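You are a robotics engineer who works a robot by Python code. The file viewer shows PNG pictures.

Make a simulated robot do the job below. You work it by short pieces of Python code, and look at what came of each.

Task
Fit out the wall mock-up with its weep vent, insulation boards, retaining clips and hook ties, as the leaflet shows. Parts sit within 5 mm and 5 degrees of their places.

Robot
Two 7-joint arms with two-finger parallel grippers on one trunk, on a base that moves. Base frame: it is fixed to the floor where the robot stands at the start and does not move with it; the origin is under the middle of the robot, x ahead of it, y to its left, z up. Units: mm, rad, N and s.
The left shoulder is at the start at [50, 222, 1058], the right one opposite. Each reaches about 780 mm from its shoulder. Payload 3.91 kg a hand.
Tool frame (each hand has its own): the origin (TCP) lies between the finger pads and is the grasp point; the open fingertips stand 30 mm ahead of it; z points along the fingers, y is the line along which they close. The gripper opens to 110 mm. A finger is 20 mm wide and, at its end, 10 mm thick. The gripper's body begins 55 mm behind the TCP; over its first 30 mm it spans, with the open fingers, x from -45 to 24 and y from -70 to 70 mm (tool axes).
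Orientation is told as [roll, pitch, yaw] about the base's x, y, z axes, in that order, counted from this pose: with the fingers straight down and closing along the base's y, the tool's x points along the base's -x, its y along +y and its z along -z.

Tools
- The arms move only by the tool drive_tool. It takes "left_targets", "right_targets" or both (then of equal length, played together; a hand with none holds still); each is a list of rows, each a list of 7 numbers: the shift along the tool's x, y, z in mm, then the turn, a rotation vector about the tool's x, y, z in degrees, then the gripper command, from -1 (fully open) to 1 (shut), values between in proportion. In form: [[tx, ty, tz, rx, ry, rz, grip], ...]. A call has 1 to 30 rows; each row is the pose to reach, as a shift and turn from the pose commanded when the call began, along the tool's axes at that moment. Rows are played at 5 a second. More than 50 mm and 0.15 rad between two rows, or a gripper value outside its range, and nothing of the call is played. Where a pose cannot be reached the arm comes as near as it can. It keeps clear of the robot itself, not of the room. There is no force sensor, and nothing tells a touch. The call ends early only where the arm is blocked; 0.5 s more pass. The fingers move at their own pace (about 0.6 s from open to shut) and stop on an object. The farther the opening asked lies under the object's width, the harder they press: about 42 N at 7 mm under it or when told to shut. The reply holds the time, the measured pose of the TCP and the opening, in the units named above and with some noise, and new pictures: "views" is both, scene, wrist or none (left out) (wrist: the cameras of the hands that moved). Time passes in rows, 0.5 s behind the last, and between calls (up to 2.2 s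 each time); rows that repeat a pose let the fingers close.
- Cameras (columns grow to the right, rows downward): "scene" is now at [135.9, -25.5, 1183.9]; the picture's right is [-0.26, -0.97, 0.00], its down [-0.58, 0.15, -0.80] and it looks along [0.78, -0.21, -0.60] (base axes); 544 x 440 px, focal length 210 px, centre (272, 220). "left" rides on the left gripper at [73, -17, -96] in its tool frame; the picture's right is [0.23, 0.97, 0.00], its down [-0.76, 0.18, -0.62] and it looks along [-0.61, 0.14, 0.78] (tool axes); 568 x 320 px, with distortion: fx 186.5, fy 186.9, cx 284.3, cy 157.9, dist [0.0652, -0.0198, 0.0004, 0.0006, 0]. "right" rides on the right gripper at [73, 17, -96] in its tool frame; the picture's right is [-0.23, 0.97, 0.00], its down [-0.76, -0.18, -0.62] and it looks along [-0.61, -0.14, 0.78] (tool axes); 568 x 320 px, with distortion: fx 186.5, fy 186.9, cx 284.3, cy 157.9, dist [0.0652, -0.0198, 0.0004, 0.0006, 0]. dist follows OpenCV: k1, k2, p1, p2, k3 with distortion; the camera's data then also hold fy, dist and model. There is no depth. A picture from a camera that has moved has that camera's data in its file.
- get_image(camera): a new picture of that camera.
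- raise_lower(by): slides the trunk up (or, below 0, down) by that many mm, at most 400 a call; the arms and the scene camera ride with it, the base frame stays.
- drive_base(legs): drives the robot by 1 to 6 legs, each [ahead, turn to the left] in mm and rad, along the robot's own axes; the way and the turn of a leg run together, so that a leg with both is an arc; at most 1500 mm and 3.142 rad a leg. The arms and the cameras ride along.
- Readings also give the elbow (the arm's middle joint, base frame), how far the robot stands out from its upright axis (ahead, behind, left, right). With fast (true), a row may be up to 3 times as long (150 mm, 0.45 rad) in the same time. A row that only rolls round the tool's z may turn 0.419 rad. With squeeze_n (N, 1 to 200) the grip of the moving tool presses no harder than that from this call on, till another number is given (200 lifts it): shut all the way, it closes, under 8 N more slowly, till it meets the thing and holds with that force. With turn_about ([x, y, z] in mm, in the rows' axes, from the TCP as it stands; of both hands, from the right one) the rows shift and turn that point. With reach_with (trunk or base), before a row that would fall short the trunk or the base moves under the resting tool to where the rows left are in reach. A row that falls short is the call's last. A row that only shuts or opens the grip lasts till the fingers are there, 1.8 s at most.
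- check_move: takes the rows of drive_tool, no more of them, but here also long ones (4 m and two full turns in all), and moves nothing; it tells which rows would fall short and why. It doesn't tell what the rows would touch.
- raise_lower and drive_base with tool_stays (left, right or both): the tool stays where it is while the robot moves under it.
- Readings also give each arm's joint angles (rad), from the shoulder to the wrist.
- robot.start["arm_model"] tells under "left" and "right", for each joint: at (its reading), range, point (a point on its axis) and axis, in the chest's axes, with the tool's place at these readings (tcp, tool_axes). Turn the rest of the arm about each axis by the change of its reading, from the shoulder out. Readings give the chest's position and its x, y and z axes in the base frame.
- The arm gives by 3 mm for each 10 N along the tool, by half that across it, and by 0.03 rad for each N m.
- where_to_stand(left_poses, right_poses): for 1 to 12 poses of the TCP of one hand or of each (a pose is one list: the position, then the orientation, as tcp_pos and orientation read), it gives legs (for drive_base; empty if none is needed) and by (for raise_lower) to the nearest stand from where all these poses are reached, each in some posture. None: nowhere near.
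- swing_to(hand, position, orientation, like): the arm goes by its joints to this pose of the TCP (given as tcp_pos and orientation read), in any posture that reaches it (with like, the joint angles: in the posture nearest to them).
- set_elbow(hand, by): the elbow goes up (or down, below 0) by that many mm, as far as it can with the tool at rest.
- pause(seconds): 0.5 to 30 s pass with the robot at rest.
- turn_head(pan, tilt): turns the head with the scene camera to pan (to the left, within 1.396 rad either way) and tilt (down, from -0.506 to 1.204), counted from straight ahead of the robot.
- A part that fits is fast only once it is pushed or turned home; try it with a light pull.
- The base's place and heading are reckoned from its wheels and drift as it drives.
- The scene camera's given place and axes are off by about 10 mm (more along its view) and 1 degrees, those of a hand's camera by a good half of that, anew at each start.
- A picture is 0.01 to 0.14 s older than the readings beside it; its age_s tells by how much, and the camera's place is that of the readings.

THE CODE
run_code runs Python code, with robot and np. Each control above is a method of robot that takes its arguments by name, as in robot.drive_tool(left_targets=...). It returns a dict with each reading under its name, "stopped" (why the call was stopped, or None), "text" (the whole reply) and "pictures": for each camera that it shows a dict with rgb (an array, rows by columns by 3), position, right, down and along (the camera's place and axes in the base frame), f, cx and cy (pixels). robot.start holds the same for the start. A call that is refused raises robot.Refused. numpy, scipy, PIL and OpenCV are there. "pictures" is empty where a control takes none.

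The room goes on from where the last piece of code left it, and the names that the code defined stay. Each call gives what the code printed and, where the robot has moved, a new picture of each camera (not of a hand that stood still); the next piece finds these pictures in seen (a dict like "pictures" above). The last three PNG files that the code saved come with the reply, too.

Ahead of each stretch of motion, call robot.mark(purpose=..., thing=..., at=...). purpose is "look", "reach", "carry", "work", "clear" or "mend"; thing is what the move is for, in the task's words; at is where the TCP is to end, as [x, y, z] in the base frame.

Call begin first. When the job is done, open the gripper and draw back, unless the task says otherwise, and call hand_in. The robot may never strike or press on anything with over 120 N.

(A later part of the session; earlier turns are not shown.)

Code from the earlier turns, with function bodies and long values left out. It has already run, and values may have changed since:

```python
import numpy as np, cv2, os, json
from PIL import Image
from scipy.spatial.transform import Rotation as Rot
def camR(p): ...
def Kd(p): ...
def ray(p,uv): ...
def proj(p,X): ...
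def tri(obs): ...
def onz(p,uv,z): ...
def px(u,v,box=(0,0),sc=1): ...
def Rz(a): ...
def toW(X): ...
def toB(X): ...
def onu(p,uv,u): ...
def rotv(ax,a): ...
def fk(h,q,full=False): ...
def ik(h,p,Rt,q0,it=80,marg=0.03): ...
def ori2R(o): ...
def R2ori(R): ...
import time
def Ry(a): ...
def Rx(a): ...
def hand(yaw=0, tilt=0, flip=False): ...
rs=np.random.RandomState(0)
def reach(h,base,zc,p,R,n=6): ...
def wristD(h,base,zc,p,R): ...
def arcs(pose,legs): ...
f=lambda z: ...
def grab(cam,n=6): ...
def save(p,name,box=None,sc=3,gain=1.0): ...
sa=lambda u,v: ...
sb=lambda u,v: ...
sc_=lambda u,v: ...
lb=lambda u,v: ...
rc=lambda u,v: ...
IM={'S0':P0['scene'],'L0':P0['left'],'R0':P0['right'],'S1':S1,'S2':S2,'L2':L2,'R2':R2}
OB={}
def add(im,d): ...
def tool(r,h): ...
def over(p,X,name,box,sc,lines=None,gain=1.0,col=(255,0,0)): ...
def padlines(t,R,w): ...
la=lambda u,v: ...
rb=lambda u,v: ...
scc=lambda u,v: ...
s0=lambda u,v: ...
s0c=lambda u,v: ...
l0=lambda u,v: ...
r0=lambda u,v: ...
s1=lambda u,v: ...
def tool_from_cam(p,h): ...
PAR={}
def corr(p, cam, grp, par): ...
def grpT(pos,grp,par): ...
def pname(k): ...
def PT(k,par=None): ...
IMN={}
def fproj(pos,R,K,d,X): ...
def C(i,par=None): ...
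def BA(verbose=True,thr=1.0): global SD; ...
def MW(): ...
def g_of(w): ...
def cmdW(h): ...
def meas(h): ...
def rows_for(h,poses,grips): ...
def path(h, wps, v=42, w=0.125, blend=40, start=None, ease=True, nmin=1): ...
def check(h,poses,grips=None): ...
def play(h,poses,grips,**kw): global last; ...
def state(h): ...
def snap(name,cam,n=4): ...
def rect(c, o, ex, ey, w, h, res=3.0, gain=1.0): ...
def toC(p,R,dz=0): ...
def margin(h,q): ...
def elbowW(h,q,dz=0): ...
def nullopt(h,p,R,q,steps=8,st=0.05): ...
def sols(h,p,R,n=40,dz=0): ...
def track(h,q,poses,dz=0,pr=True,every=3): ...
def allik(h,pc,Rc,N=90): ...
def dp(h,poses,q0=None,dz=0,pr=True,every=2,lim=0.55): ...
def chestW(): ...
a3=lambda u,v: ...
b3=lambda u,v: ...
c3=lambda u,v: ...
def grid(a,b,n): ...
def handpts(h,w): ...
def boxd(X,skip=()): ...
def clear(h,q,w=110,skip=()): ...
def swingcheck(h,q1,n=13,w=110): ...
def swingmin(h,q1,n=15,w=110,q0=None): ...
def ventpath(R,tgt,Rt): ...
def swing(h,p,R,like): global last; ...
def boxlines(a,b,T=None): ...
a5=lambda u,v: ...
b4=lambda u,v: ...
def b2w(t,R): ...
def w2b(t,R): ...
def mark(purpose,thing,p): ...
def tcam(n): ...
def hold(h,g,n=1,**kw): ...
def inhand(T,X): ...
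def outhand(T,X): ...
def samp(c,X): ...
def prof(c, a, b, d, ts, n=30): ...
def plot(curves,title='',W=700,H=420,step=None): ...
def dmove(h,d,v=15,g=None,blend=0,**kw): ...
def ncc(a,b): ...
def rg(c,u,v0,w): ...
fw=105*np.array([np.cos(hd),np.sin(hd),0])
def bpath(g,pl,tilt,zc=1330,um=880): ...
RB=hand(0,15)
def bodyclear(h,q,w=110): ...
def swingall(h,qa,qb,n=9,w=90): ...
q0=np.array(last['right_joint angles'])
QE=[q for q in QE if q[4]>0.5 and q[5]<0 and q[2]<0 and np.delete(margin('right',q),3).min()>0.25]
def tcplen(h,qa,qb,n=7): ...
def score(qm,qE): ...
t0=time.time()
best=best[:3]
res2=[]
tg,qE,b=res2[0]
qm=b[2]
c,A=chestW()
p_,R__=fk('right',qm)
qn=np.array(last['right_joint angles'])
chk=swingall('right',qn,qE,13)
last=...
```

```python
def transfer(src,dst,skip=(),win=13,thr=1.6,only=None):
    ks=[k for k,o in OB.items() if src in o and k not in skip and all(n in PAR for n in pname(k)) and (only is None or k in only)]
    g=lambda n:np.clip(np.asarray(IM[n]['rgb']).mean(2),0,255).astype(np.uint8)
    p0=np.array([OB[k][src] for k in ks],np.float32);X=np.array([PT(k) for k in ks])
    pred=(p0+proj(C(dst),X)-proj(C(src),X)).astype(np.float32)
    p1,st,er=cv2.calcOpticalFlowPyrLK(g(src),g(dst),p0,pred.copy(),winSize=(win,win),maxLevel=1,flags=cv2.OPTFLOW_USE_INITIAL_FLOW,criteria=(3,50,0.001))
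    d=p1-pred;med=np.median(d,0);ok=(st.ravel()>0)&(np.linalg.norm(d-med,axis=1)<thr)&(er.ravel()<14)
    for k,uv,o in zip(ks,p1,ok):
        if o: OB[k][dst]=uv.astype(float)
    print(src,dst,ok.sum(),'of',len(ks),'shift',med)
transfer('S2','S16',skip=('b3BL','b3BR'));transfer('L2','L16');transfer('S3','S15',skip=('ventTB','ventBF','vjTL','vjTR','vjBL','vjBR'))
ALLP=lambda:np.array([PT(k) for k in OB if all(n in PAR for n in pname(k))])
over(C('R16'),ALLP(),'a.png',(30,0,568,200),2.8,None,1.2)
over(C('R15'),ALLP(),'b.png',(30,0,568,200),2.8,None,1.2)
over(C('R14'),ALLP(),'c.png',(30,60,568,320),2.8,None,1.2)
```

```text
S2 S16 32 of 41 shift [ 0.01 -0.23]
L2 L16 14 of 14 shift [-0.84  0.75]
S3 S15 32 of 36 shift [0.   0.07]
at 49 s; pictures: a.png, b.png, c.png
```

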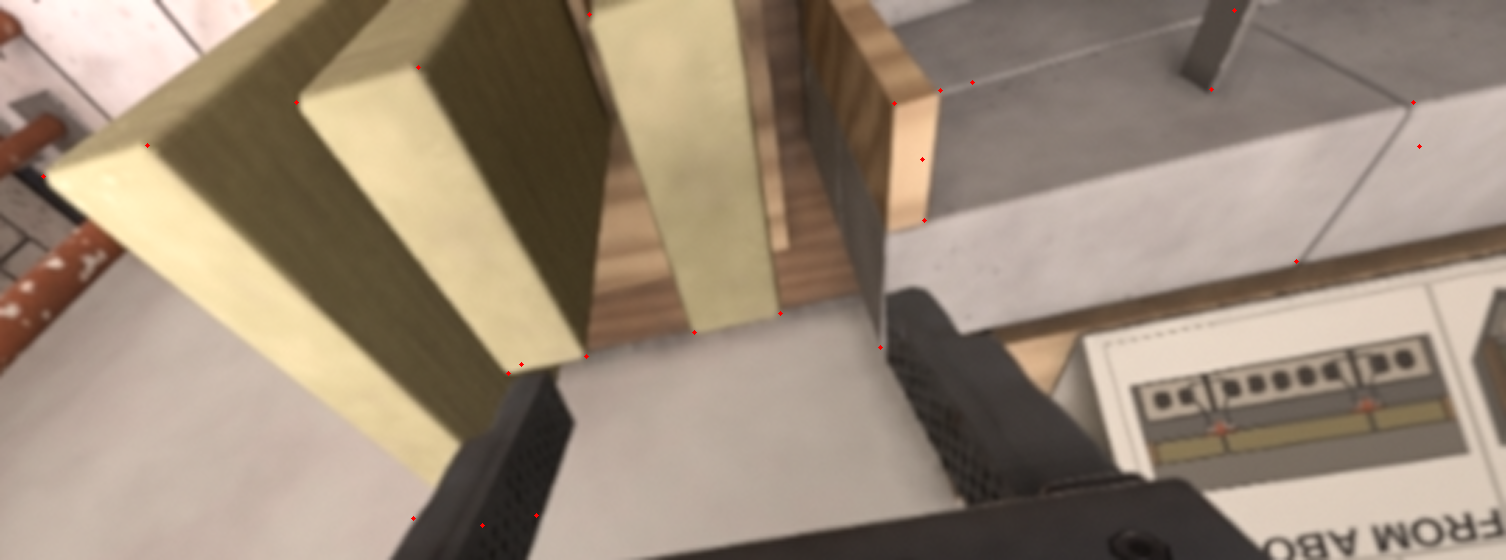

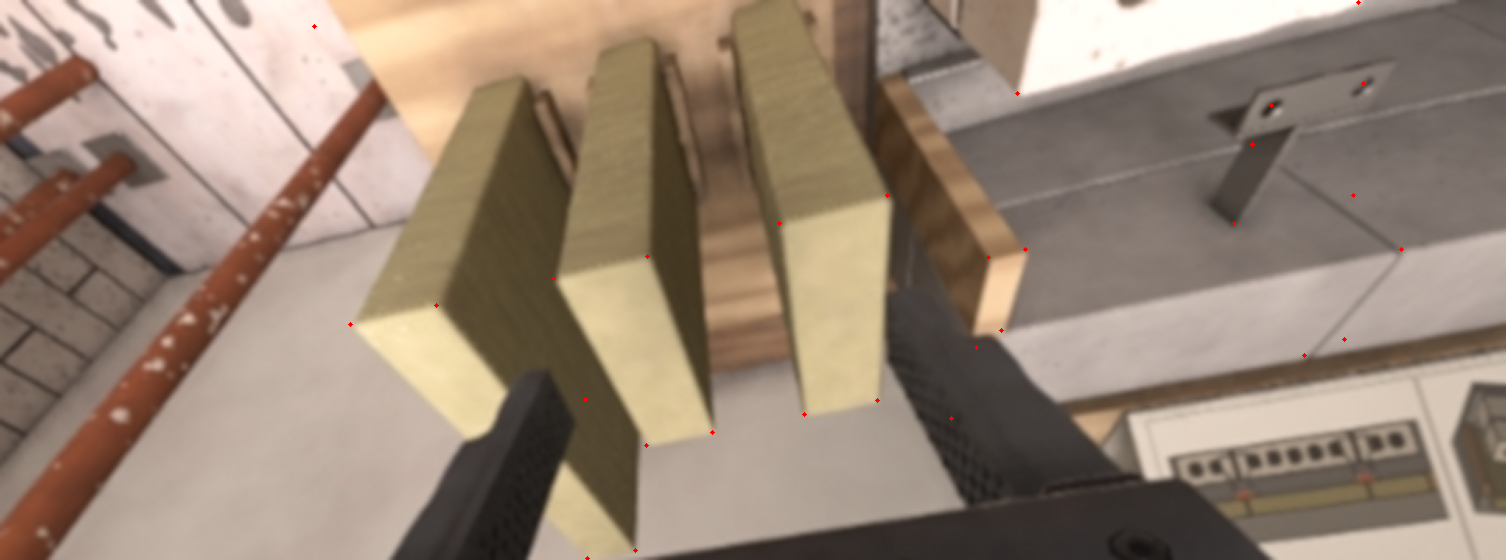

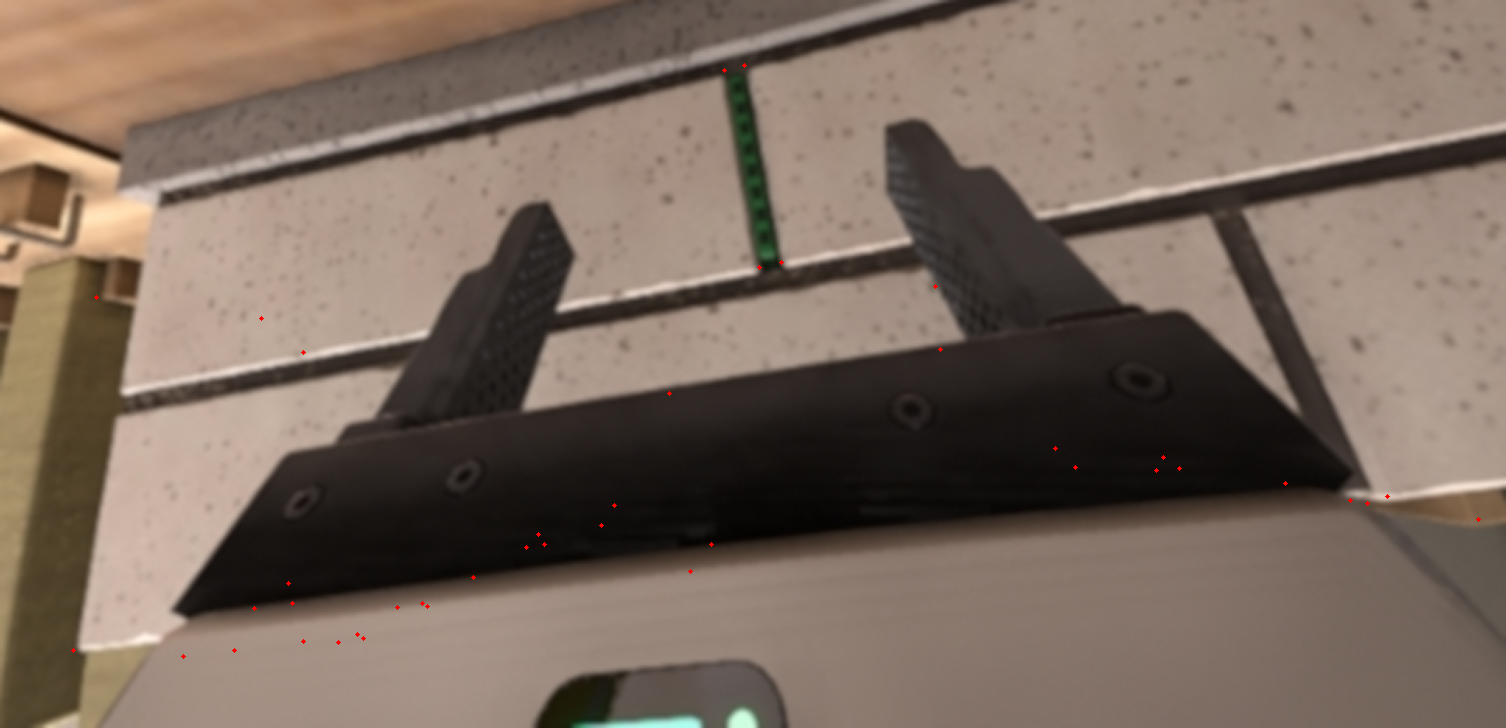

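```python
q_=lambda u,v:px(u,v,(30,0),2.8);q14=lambda u,v:px(u,v,(30,60),2.8)
add('R16',{'b3FR':q_(44,179),'b3FL':q_(150,146),'b2FR':q_(298,102),'b2FL':q_(421,67),'b2BR':q_(509,375),'b2BL':q_(588,356),'b1BR':q_(695,334),'b1BL':q_(780,314),'stopRFo':q_(895,105),'stopRFi':q_(941,93),'stopRBi':q_(925,223),'bladeR':q_(1213,91),'leafjF':q_(1411,108),'leafjB':q_(1298,264)})
add('R15',{'b3FR':q_(353,324),'b3FL':q_(438,305),'b2FR':q_(557,279),'b2FL':q_(649,257),'b2BR':q_(648,447),'b2BL':q_(713,432),'b1FR':q_(781,224),'b1FL':q_(890,197),'b1BR':q_(805,416),'b1BL':q_(879,402),'b3BL':q_(636,552),'stopRFo':q_(990,260),'stopRFi':q_(1027,251),'stopRBi':q_(1003,331),'bladeR':q_(1235,225),'leafjF':q_(1401,252),'leafjB':q_(1309,356),'hR2':q_(1272,107),'hR1':q_(1364,87),'brRB':q_(1018,96)})
add('R14',{'vjBR':q14(724,73),'vjBL':q14(749,68),'vjTR':q14(759,267),'vjTL':q14(782,263),'brRF':q14(78,650),'jLF1':q14(1370,494)})
for i in('R14','R15','R16','S15','S16','L16'): IMN[i]=(0.5,1.0)
t0=time.time();BA();print(time.time()-t0)
```

```text
rms 0.43
[('S0', 'vjTR', [-1.1, 0.1]), ('S0', 'vjBL', [1.1, 0.1]), ('S0', 'clip1', [-0.2, 1.3]), ('L0', 'b2FL', [0.3, -1.1]), ('R0', 'tabFR', [-0.0, 1.5]), ('S2', 'leafRB', [1.0, 0.2]), ('S2', 'leafj2', [-0.3, -1.1]), ('S2', 'b3BR', [1.4, 0.3]), ('L2', 'jLB1', [-1.1, 0.6]), ('R2', 'leafjD', [0.5, -1.0]), ('S3', 'b3BR', [1.1, 0.1]), ('R3', 'bladeR', [-0.3, 1.5]), ('R3', 'stopRFo', [1.0, 0.7]), ('R14', 'vjBL', [-1.5, -0.0]), ('S16', 'leafj2', [-0.2, -1.3]), ('S16', 'b2BL', [-1.0, 0.0]), ('L16', 'jLB1', [-1.1, 0.5]), ('L2', '(10, -55, 30)', [1.0, -0.8]), ('L2', '(-10, -55, 30)', [0.5, 1.1]), ('L2', '(10, 55, 30)', [-1.6, -1.6]), ('L2', '(-10, 55, 30)', [-2.1, -0.1]), ('R2', '(10, -55, 30)', [0.6, -1.5]), ('R2', '(-10, -55, 30)', [1.7, -0.1]), ('R2', '(10, 55, 30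)', [-0.3, -1.5]), ('R2', '(-10, 55, 30)', [1.0, 1.3]), ('S2', '(-10, -55, 30)', [-0.4, -0.9])]
scene_t0=3.0(0.8) scene_r0=3.8(1.3) scene_t1=-8.2(0.9) scene_r1=0.0(1.4) scene_t2=-1.6(0.7) scene_r2=-3.3(0.9) left_t0=-7.9(0.6) left_r0=-19.3(2.0) left_t1=-1.5(0.6) left_r1=8.1(2.4) left_t2=6.6(0.8) left_r2=9.7(1.5) right_t0=-0.8(0.4) right_r0=-6.6(1.5) right_t1=2.8(0.6) right_r1=-1.7(1.2) right_t2=0.0(0.6) right_r2=-6.1(1.0) g0_a=19.1(1.9) g0_x=4.5(1.2) g0_y=1.1(1.7) g2_a=0.2(1.2) g2_x=0.2(0.8) g2_y=0.7(1.1) g3_a=1.8(1.2) g3_x=0.2(0.8) g3_y=-1.2(1.2) th=28.1(1.5) uF=713.6(0.9) vL=745.3(1.4) zT=960.3(0.6) uB=803.8(0.9) vR=146.5(1.4) vjL1=601.5(1.4) vjL2=592.7(1.4) vjR1=298.5(1.4) vjR2=288.3(1.4) uH=843.5(1.0) hL1_1=617.8(1.4) zH=960.4(0.8) hL2_1=577.2(1.4) hR1_1=314.2(1.4) hR2_1=273.9(1.4) uL=916.0(1.0) bladeL_1=597.9(1.5) zBl=957.8(0.9) bladeR_1=294.9(1.4) uLB=995.4(1.1) vSLo=762.9(1.5) zL=1006.9(0.7) vSRo=128.3(1.4) vlj=345.5(1.4) zLj=885.3(1.1) uS=859.3(0.9) vSLi=745.9(1.4) zS=1006.1(0.6) vSRi=146.2(1.4) vV1=450.2(1.4) zVT=859.1(0.7) vV2=440.9(1.4) zVB=768.0(0.8) leafj2_1=546.1(1.5) uTr=599.5(1.2) trayFR_1=-268.2(1.6) zTr=722.9(1.3) trayFL_1=98.7(1.5) tabFR_0=584.6(1.7) tabFR_1=-272.1(2.0) tabFR_2=714.8(2.0) ventTF_0=637.3(1.2) vVent=-238.4(1.5) zVent=812.0(0.8) ventTB_0=726.6(1.3) clip1_0=623.2(2.9) clip1_1=-164.5(2.8) clip1_2=786.9(3.7) clip2_0=703.3(3.7) clip2_1=-165.0(3.0) clip2_2=786.4(3.8) ub1F=800.0(0.9) vb1L=69.9(1.4) zb=1023.1(0.6) vb1R=22.7(1.4) ub1B=938.7(1.0) ub2F=800.1(0.9) vb2L=-40.3(1.4) vb2R=-87.6(1.4) ub2B=939.5(1.0) ub3F=800.5(1.0) vb3L=-149.9(1.5) vb3R=-196.9(1.5) ub3B=1091.8(1.3) ventBF_2=730.5(1.1) tabBR_0=1192.1(9.8) tabBR_1=-270.5(2.2) tabBR_2=714.2(4.1)
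14.423998594284058
at 49 s; pictures: none, as the robot has not moved
```

```python
save(IM['R2'],'a.png',(200,10,300,80),12,1.5)
save(IM['R4'],'b.png',(430,0,530,60),12,1.4)
save(IM['R15'],'c.png',(320,0,420,60),12,1.2)
```

```text
at 49 s; pictures: a.png, b.png, c.png
```

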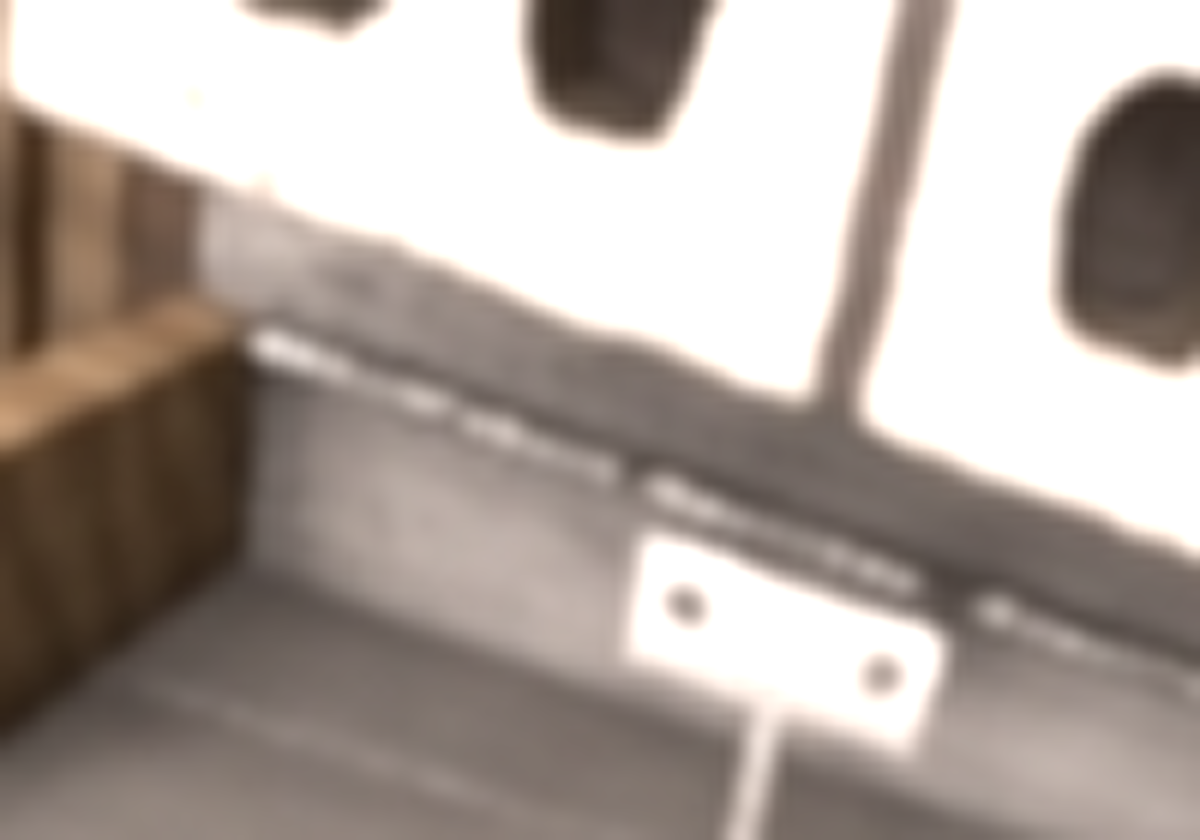

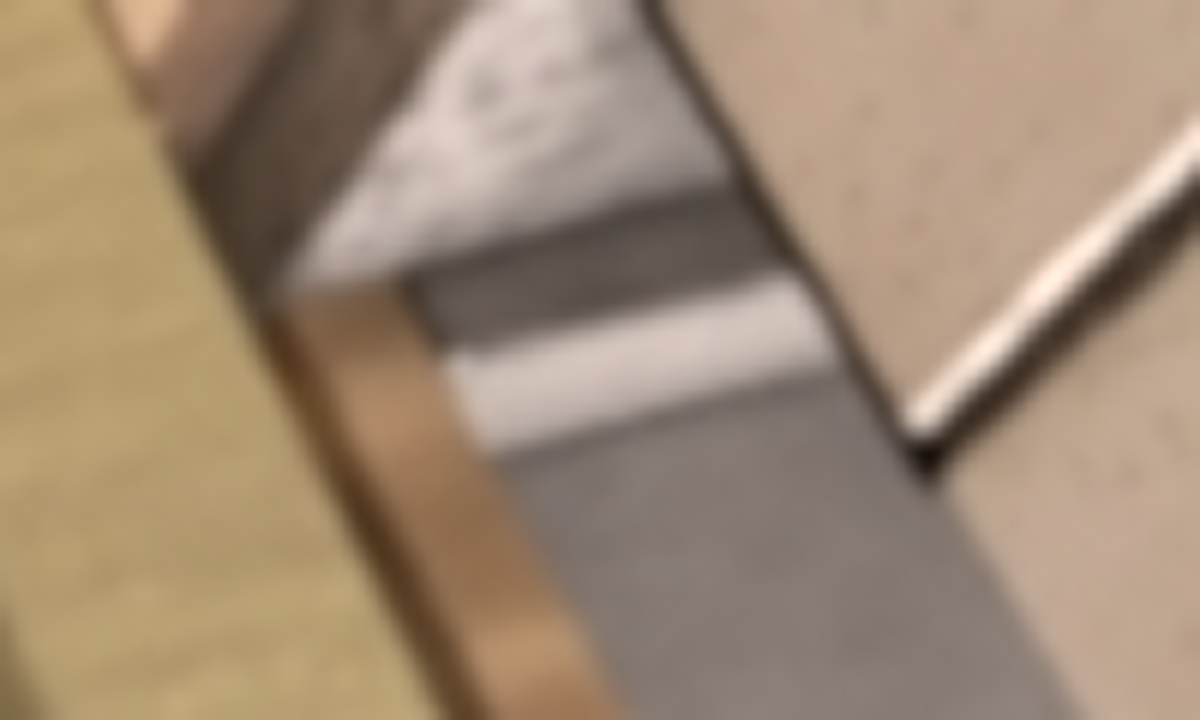

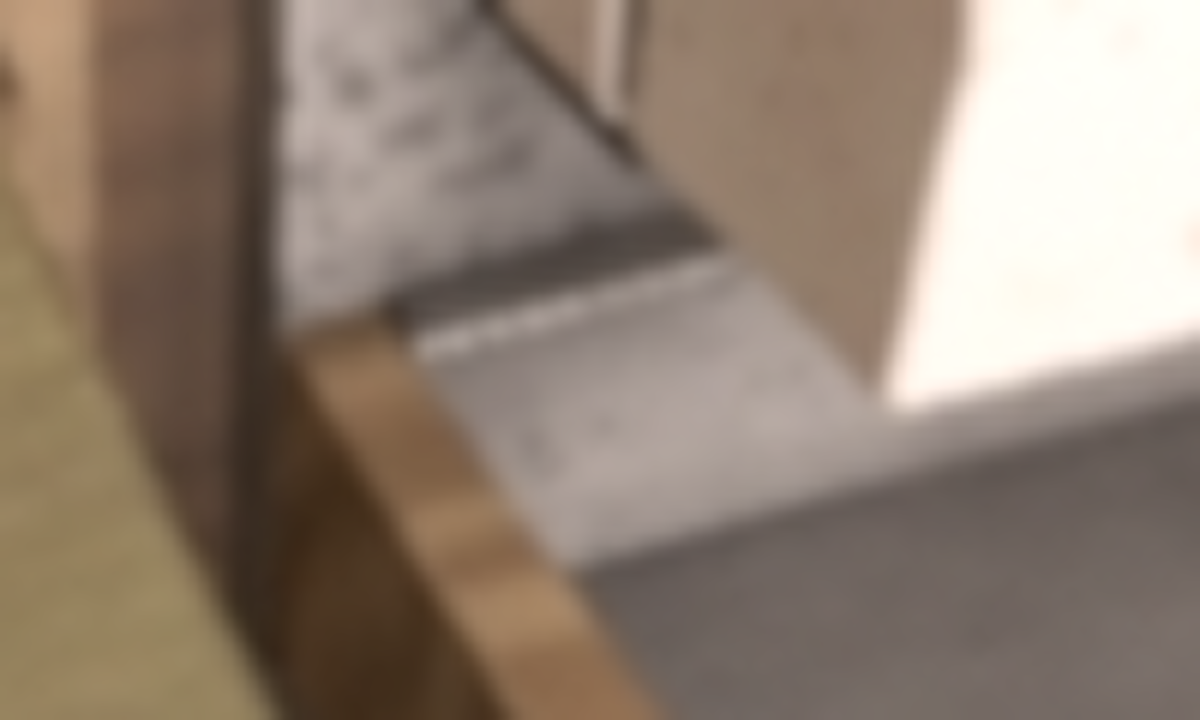

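```python
def onW(c,uv,ax,val):
    o,v=ray(c,uv);return o+v*(val-o[ax])/v[ax]
uL=PAR['uL']
print('ledge back',onW(C('R4'),px(660,414,(430,0),12),0,uL),onW(C('R15'),px(800,510,(320,0),12),0,uL),onW(C('R15'),px(1100,422,(320,0),12),0,uL),onW(C('R2'),px(450,655,(200,10),12),0,uL))
for u in(855,859):
    print('ledge front top',onW(C('R4'),px(620,315,(430,0),12),0,u),onW(C('R15'),px(560,305,(320,0),12),0,u),onW(C('R2'),px(500,415,(200,10),12),0,u))
    print('ledge front bottom',onW(C('R4'),px(560,226,(430,0),12),0,u),onW(C('R15'),px(540,243,(320,0),12),0,u))
print('board bottoms',[onW(C('R4'),b4(*uv),0,800.2) for uv in((300,140),(520,66))],onW(C('R5'),a5(1190,355),0,800.2),onW(C('R5'),a5(860,435),0,800.2),onW(C('R14'),q14(70,262),0,800.2),onW(C('S2'),sc_(425,937),0,800.2))
save(IM['R5'],'a.png',(360,50,520,150),8,1.3)
```

```text
ledge back [915.99 228.84 760.48] [915.99 229.95 762.58] [915.99 284.87 760.56] [915.99 204.14 776.98]
ledge front top [855.   170.72 784.43] [855.   168.21 791.11] [855.   209.86 788.13]
ledge front bottom [855.   169.21 762.43] [855.   172.41 765.4 ]
ledge front top [859.   174.68 781.18] [859.   171.55 781.68] [859.   206.73 766.04]
ledge front bottom [859.   173.16 758.96] [859.   175.83 755.43]
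board bottoms [array([ 800.2 , -172.9 ,  727.31]), array([800.2 , -65.36, 723.08])] [800.2   47.26 728.43] [800.2  -64.29 729.59] [800.2  -46.57 732.05] [800.2  -68.37 723.85]
at 49 s; pictures: a.png
```

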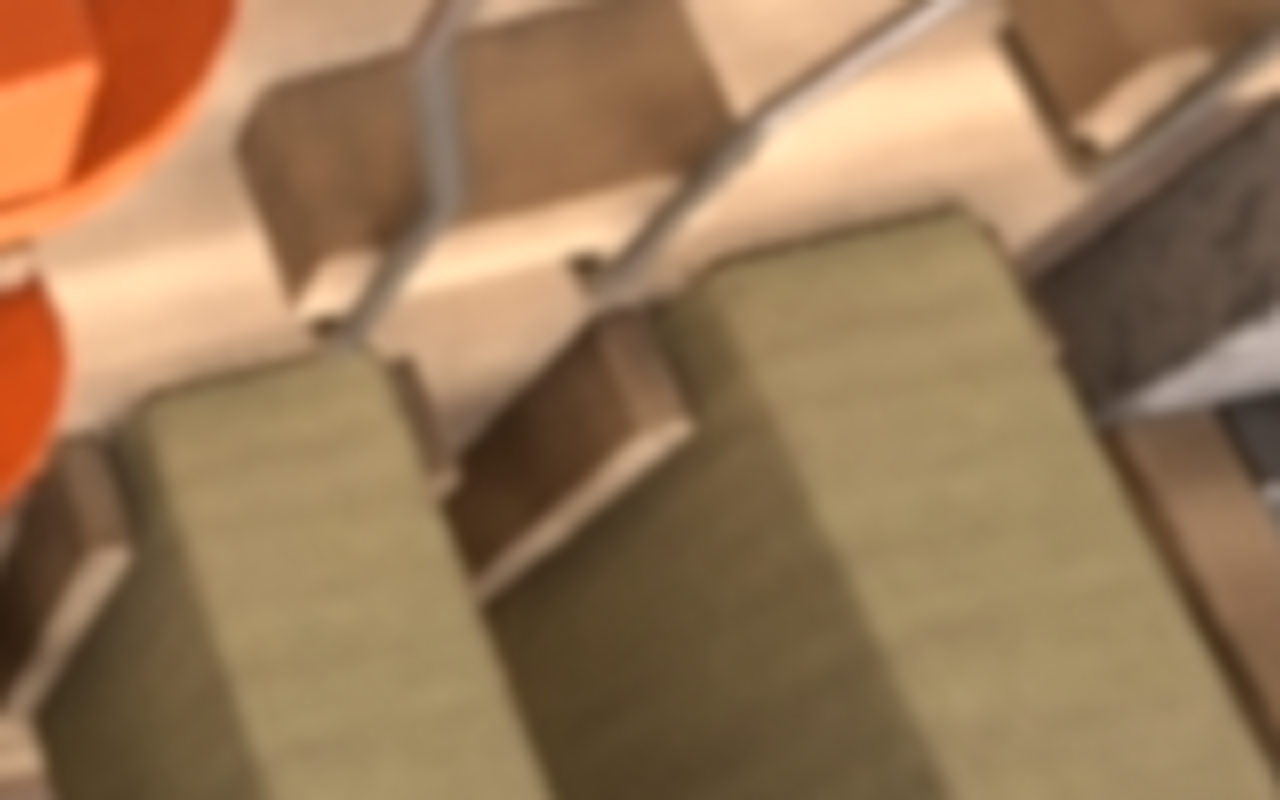

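```python
OFF=np.zeros(3)
def bdim(b): return np.array([PAR[f'ub{b}F'],PAR[f'vb{b}R'],729.]),np.array([PAR[f'ub{b}B'],PAR[f'vb{b}L'],PAR['zb']])
lo,hi=bdim(1);gp=np.array([(lo[0]+hi[0])/2-3,(lo[1]+hi[1])/2-0.8,1014.])
RB=hand(0,15)
ps,gs=path('right',[(gp+[-8,0,60],RB,g_of(78)),(gp,RB,g_of(74),25)],blend=25)
ps2,_=path('right',[(gp+[0,0,250],RB),(gp+[5,40,292],hand(15,15)),((888,219,1302),hand(90,15)),((890,219,1046),hand(90,15))],start=(gp,RB))
check('right',ps+ps2)
mark('reach','narrow insulation board',gp)
play('right',ps,gs)
cs=snap('S17','scene');c=snap('R17','right');T=tcam('R17');print(T[0],gp)
over(cs,None,'a.png',(400,150,544,330),6,boxlines(lo,hi)+padlines(*T,last['right_width']))
over(c,None,'b.png',(150,0,450,220),4,boxlines(lo,hi)+padlines(*T,last['right_width']),1.3)
```

```text
every row is in reach
t=50.6 right tcp [ 866.     45.74 1015.3 ] err [-0.37  0.22  1.3 ] rot err mrad [ 0.01 -4.2   4.75] w 74.7 q [0.88, 2.063, -1.3, 1.922, 1.625, -0.899, 0.473] elbow [ 564.8   -38.42 1316.1 ] chest z 1232.2
[ 866.5    46.4  1014.69] [ 866.38   45.51 1014.  ]
at 51 s; pictures: scene, right, a.png, b.png
```

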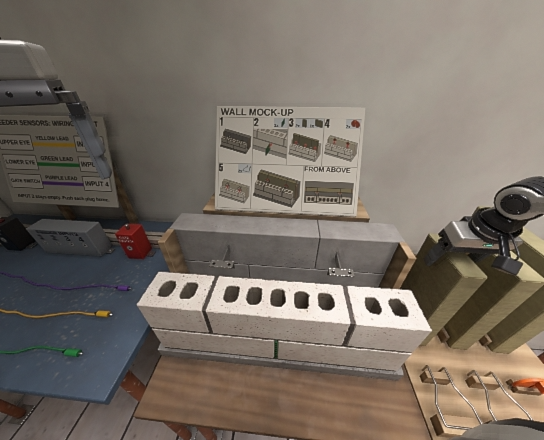

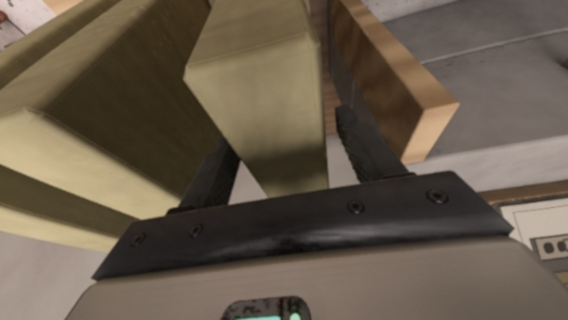

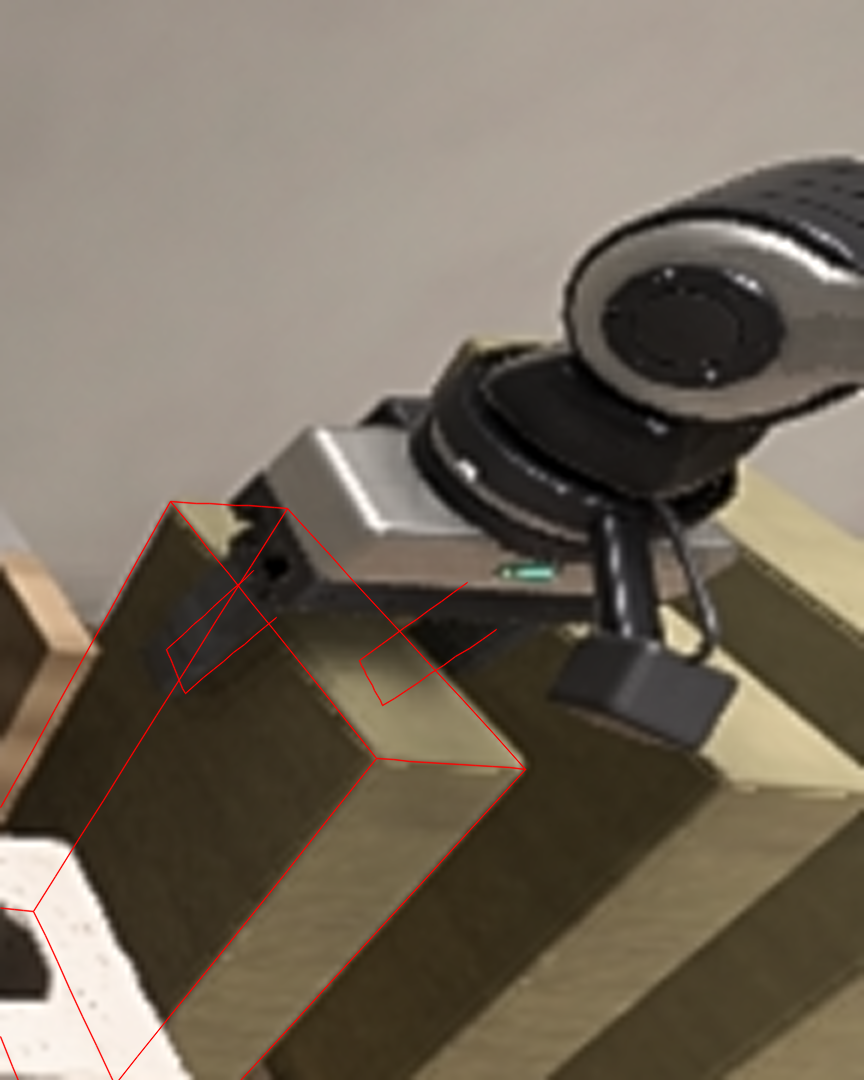

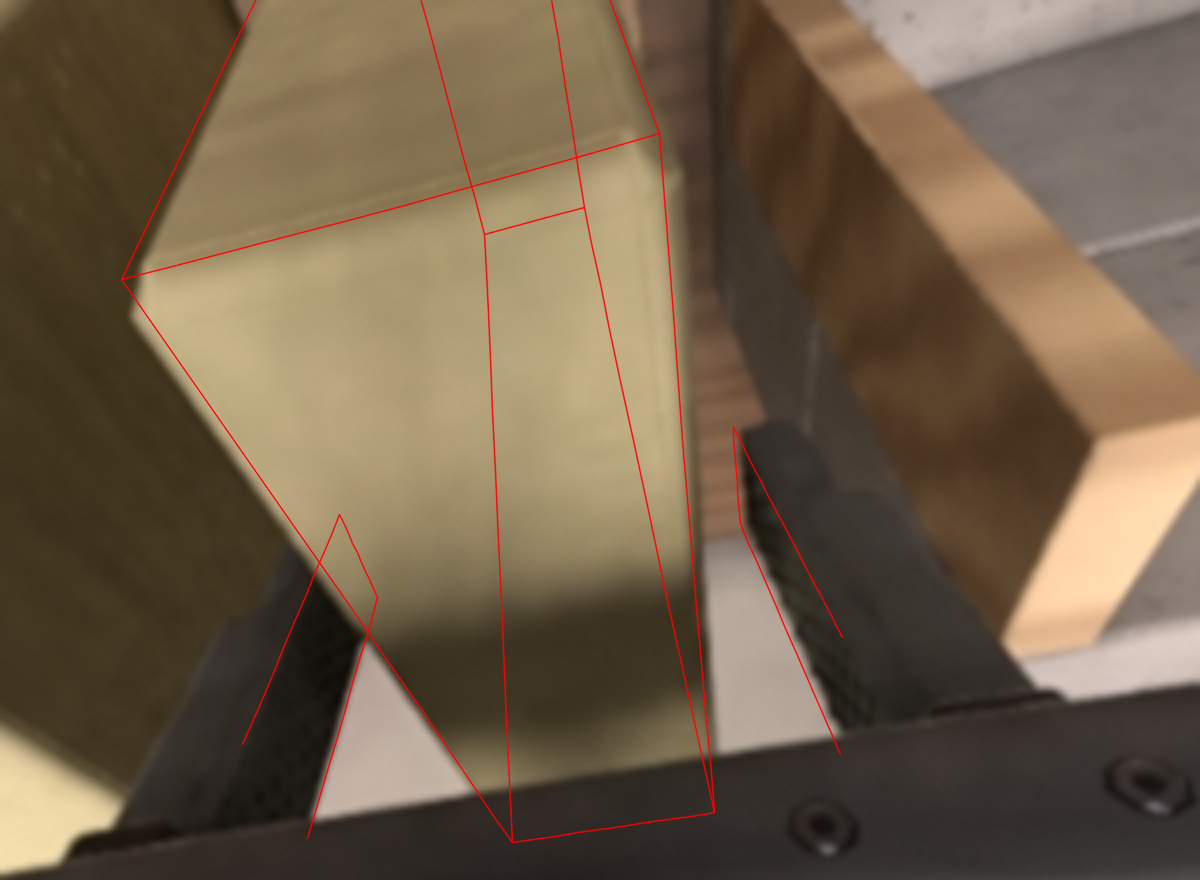

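```python
hold('right',1,5,squeeze_n=30)
snap('R18','right');GB=tcam('R18')
lo,hi=bdim(1);lo=lo+[-.7,-1.2,0];hi=hi+[.7,1.2,0]
BL=[inhand(GB,l) for l in boxlines(lo,hi)];BC=inhand(GB,(lo+hi)/2)
vR_=(PAR['vSRi']+PAR['bladeR_1']-1.5)/2
RB2=hand(90,15)
def tcp_for(centre,R,BC): return np.array(centre,float)-R@BC
up=tcp_for([887,vR_,1016+147],RB2,BC);print(up)
mark('carry','narrow insulation board',tcp_for([890,vR_,761+147],RB2,BC))
ps,gs=path('right',[(gp+[0,0,45],RB,1,25),(gp+[0,0,245],RB,1),(gp+[5,45,296],hand(18,15),1),(up,RB2,1)],blend=40)
r=check('right',ps)
if 'every row' in r['text']: play('right',ps,gs)
cs=snap('S19','scene');c=snap('R19','right');T=tcam('R19');print(T[0],Rot.from_matrix(T[1]@RB2.T).as_rotvec()*1000)
print(outhand(T,BL[0]),outhand(T,BL[1]))
over(cs,None,'a.png',(300,60,480,330),4.5,[outhand(T,l) for l in BL])
a=np.hstack([over(C(n),None,None,(150,0,400,220),3,[outhand(tcam(n),l) for l in BL],1.3) for n in('R18','R19')]);Image.fromarray(a).save('b.png')
```

```text
t=52.6 right tcp [ 866.03   45.64 1015.5 ] err [-0.35  0.13  1.5 ] rot err mrad [ 0.01 -4.2   4.75] w 50.0 q [0.88, 2.063, -1.299, 1.922, 1.625, -0.899, 0.473] elbow [ 564.8   -38.42 1316.1 ] chest z 1232.2
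[ 887.09  217.54 1301.79]
every row is in reach
t=57.3 right tcp [ 886.63  217.1  1302.2 ] err [-0.46 -0.44  0.41] rot err mrad [ 0.2  -0.   -1.04] w 50.0 q [-0.024, 2.066, 0.365, 1.454, 2.274, -1.765, -0.895] elbow [ 657.18   25.59 1379.1 ] chest z 1230.7
[ 886.22  219.67 1301.96] [-1.03 -0.36 -0.3 ]
[[ 910.6   150.76 1016.52]
 [ 910.82  152.41 1310.57]
 [ 861.17  152.63 1310.61]
 [ 860.94  150.97 1016.56]
 [ 910.6   150.76 1016.52]] [[ 911.19  290.89 1015.73]
 [ 911.42  292.54 1309.79]
 [ 861.77  292.75 1309.82]
 [ 861.54  291.1  1015.77]
 [ 911.19  290.89 1015.73]]
at 57 s; pictures: scene, right, a.png, b.png
```

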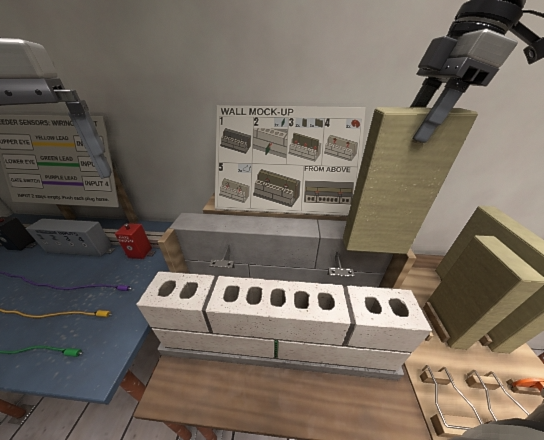

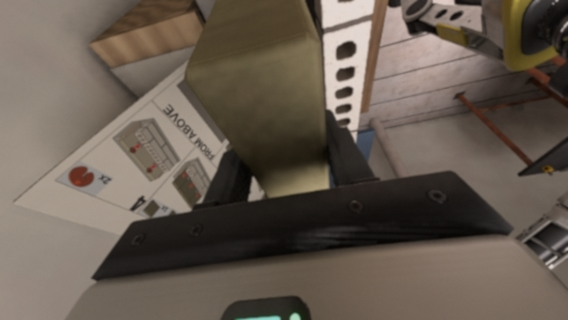

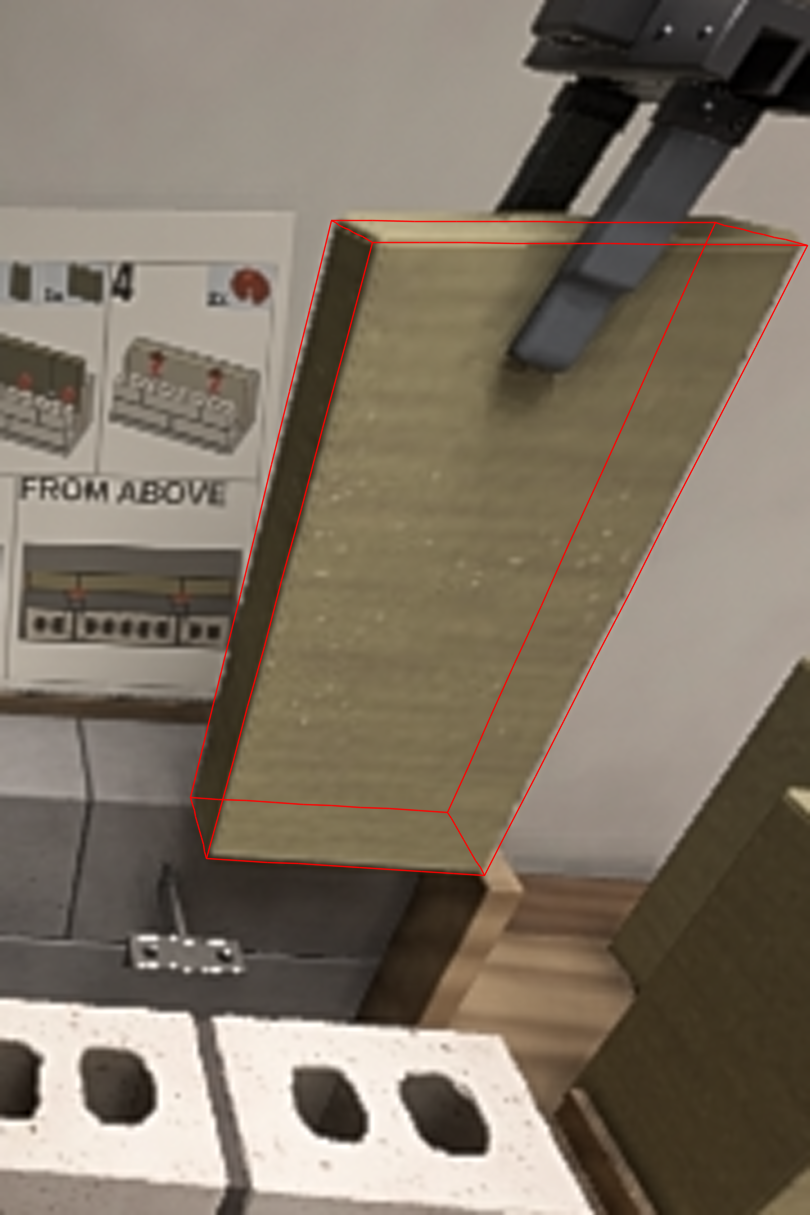

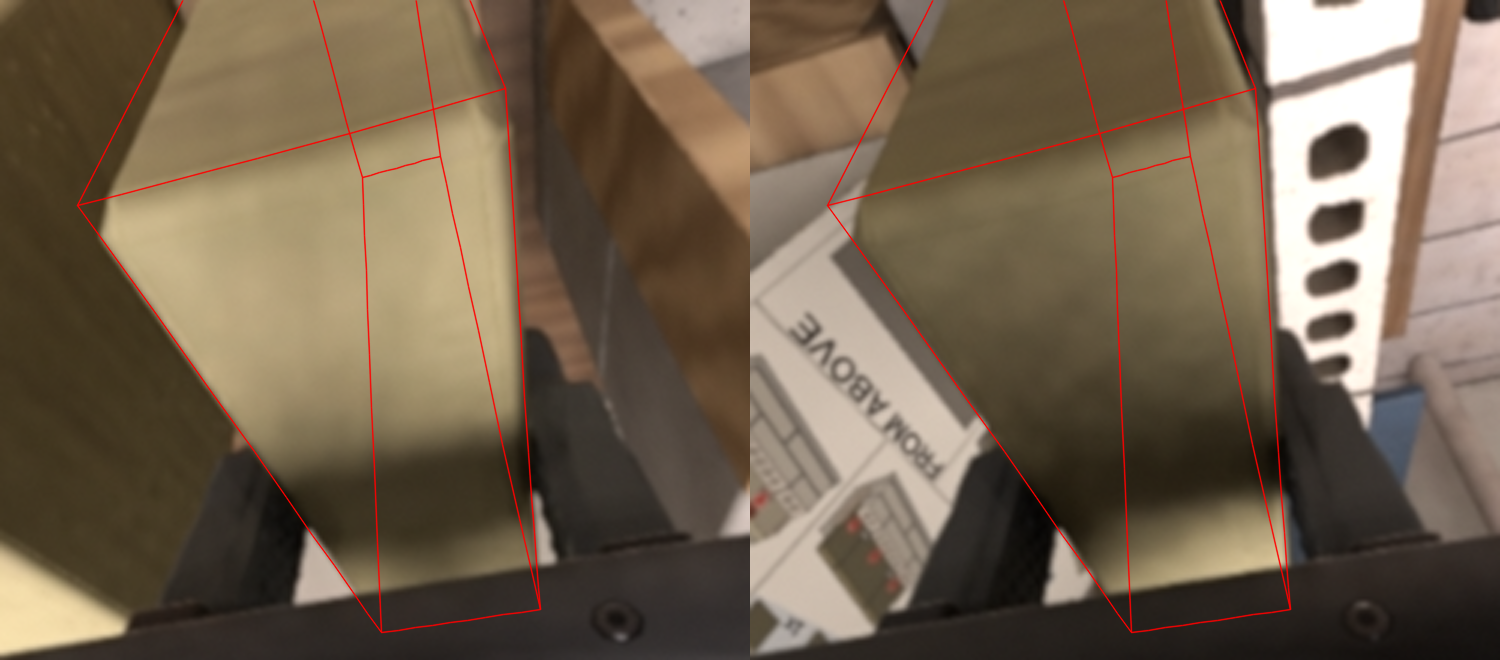

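```python
def edge(c,a,b,d,rng=8,n=40,ch=None,sign=0):
    ts=np.arange(-rng,rng+.01,.2);pr=prof(c,a,b,d,ts,n)
    y=pr if ch is None else pr@np.array(ch,float)[:,None]
    g=np.gradient(y,axis=0);m=np.linalg.norm(g,axis=1) if sign==0 else np.maximum(sign*g.mean(1),0)
    i=int(m.argmax());w=m>0.5*m[i];a_=i;b_=i
    while a_>0 and w[a_-1]: a_-=1
    while b_<len(m)-1 and w[b_+1]: b_+=1
    ww=m[a_:b_+1]-0.5*m[i];return round(float((ts[a_:b_+1]*ww).sum()/ww.sum()),1)
def boardcheck(cs,T,BL):
    A_=outhand(T,BL[0]);B_=outhand(T,BL[1])   # right side, left side: rear-bottom, rear-top, front-top, front-bottom
    f=lambda p,q,t:p+(q-p)*t
    for nm,p,q in(('right front',A_[3],A_[2]),('right rear',A_[0],A_[1]),('left front',B_[3],B_[2]),('left rear',B_[0],B_[1])):
        print(nm,[(round(f(p,q,t+.1)[1],1),edge(cs,f(p,q,t),f(p,q,t+.2),[0,1,0])) for t in(.04,.4,.76)])
    print('bottom front',A_[3][2].round(1),edge(cs,f(A_[3],B_[3],.1),f(A_[3],B_[3],.9),[0,0,1],12),'top front',A_[2][2].round(1),edge(cs,f(A_[2],B_[2],.7),f(A_[2],B_[2],.95),[0,0,1],6))
boardcheck(cs,T,BL)
c16=C('S16')
print('stop inner front',PAR['vSRi'],edge(c16,[PAR['uS'],PAR['vSRi'],930],[PAR['uS'],PAR['vSRi'],1000],[0,1,0]),'stop/leaf corner',edge(c16,[uL,PAR['vSRi'],900],[uL,PAR['vSRi'],1000],[0,1,0]))
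```

```text
right front [(np.float64(151.2), 2.1), (np.float64(151.8), 1.7), (np.float64(152.4), 1.6)]
right rear [(np.float64(151.0), -7.3), (np.float64(151.6), 3.6), (np.float64(152.2), 1.8)]
left front [(np.float64(291.3), -1.1), (np.float64(291.9), -1.3), (np.float64(292.5), -1.6)]
left rear [(np.float64(291.1), -0.9), (np.float64(291.7), -1.6), (np.float64(292.3), -1.7)]
bottom front 1016.6 2.2 top front 1310.6 -1.6
stop inner front 146.177982759782 0.9 stop/leaf corner 0.0
at 57 s; pictures: none, as the robot has not moved
```

```python
p,R=cmdW('right');R2_=Rx(0.005)@R;p=p+[1.0,-2.9,0]
ps,gs=path('right',[(p+[0,0,-4],R2_,1,8),(p+[0,0,-70],R2_,1,22),(p+[0.5,0,-215],R2_,1,36),(p+[2.5,0,-245],R2_,1,18),(p+[3.5,0,-253],R2_,1,6)],blend=0)
play('right',ps,gs)
cs=snap('S20','scene');c=snap('R20','right');T=tcam('R20');print(T[0],Rot.from_matrix(T[1]@R2_.T).as_rotvec()*1000)
print(outhand(T,BL[0]),outhand(T,BL[1]))
over(cs,None,'a.png',(310,150,470,330),6,[outhand(T,l) for l in BL])
a=np.hstack([over(C(n),None,None,(100,0,400,220),2.5,[outhand(tcam(n),l) for l in BL],1.3) for n in('R19','R20')]);Image.fromarray(a).save('b.png')
```

```text
t=60.3 right tcp [ 890.64  213.88 1049.  ] err [-0.95 -0.76  0.21] rot err mrad [-2.81  3.85  5.01] w 50.0 q [0.361, 1.689, -0.459, 1.805, 1.868, -1.285, -0.89] elbow [ 662.81  -10.73 1264.  ] chest z 1232.8
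[ 890.72  214.87 1049.28] [0.37 4.59 4.99]
[[ 914.03  147.92  763.29]
 [ 915.72  147.69 1057.34]
 [ 866.07  147.64 1057.63]
 [ 864.38  147.87  763.57]
 [ 914.03  147.92  763.29]] [[ 913.89  288.05  763.4 ]
 [ 915.57  287.82 1057.45]
 [ 865.92  287.77 1057.74]
 [ 864.23  288.    763.68]
 [ 913.89  288.05  763.4 ]]
at 60 s; pictures: scene, right, a.png, b.png
```

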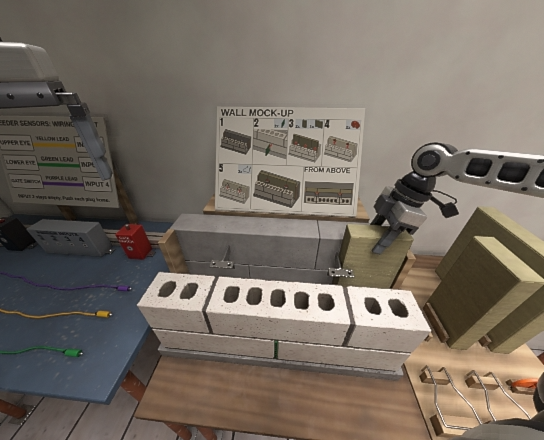

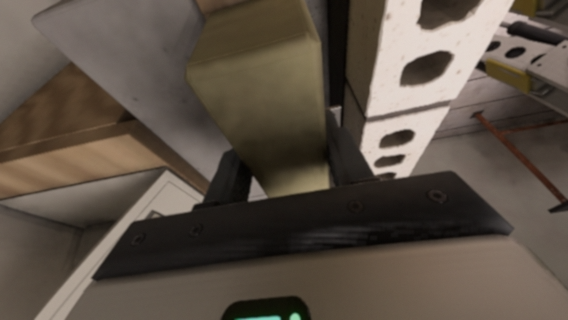

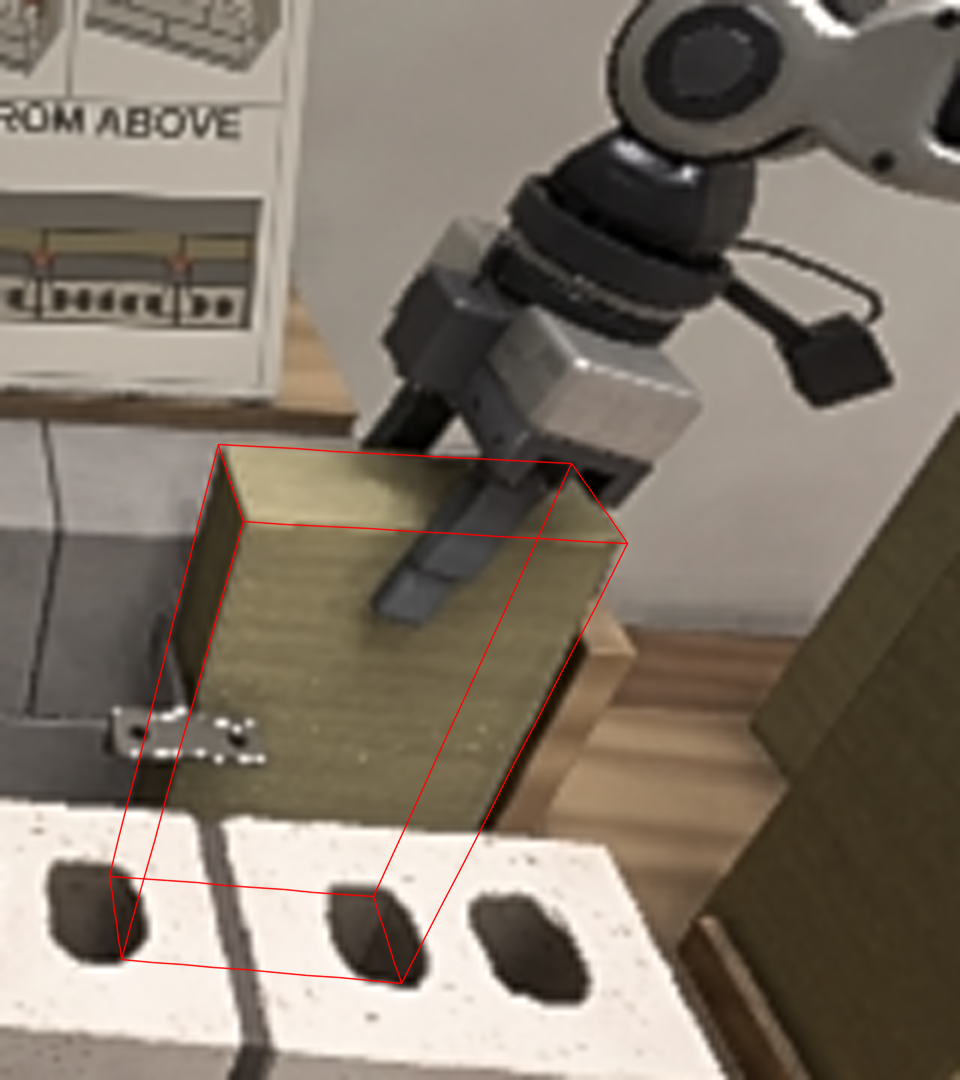

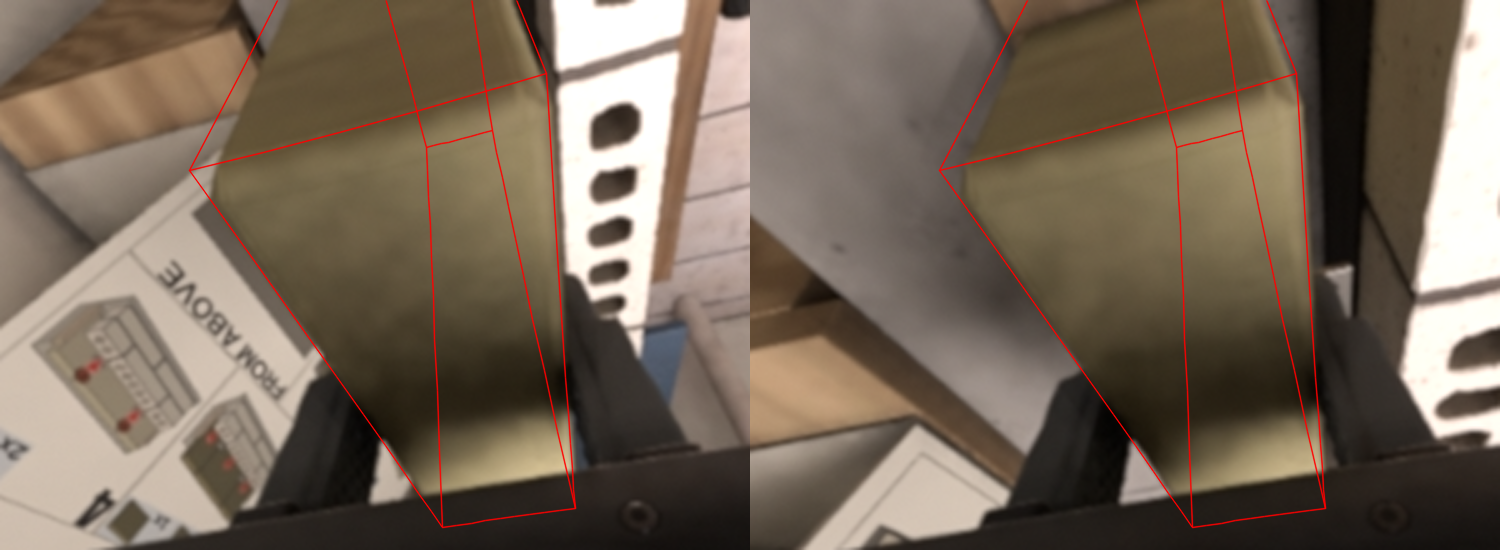

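```python
p,R=cmdW('right');p=p+[0.8,1.6,-3.8]
play('right',[(p+[0,0,2],R),(p,R)],[1,1])
snap('R21','right');T=tcam('R21');print(T[0],p,outhand(T,BL[0])[0])
mark('clear','narrow insulation board',p+[0,-10,75])
ps=[(p,R)]*2+[(p+d,R) for d in([0,0,6],[0,-3,25],[0,-8,55],[0,-12,75])]
play('right',ps,[g_of(66),g_of(72)]+[g_of(76)]*4)
cs=snap('S22','scene');c=snap('R22','right')
BRw=boxlines([866,150,761],[916,290,1055])
over(cs,None,'a.png',(310,190,450,310),8,BRw)
over(c,None,'b.png',(100,0,450,220),4,BRw,1.3)
boardcheck(cs,(np.zeros(3),np.eye(3)),[np.array([[916,v,761],[916,v,1055],[866,v,1055],[866,v,761]],float) for v in(150,290)])
```

```text
t=60.9 right tcp [ 890.03  216.72 1046.6 ] err [-2.36  0.48  1.61] rot err mrad [-2.81  5.78  5.53] w 50.0 q [0.358, 1.672, -0.45, 1.801, 1.852, -1.293, -0.881] elbow [ 665.63  -10.44 1259.5 ] chest z 1234.7
[ 891.94  216.88 1047.34] [ 892.39  216.24 1044.99] [914.84 149.26 761.47]
t=62.9 right tcp [ 891.27  206.   1121.5 ] err [-1.12  1.76  1.51] rot err mrad [ 1.21 -2.89  5.17] w 75.7 q [0.426, 1.723, -0.314, 1.766, 1.934, -1.485, -0.881] elbow [ 658.25  -13.1  1277.3 ] chest z 1234.2
right front [(np.float64(150.0), -0.7), (np.float64(150.0), 0.2), (np.float64(150.0), -7.4)]
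right rear [(np.float64(150.0), -7.5), (np.float64(150.0), 2.8), (np.float64(150.0), 7.3)]
left front [(np.float64(290.0), -6.6), (np.float64(290.0), -7.6), (np.float64(290.0), -1.5)]
left rear [(np.float64(290.0), 6.4), (np.float64(290.0), 5.4), (np.float64(290.0), -1.7)]
bottom front 761.0 3.2 top front 1055.0 0.0
at 63 s; pictures: scene, right, a.png, b.png
```

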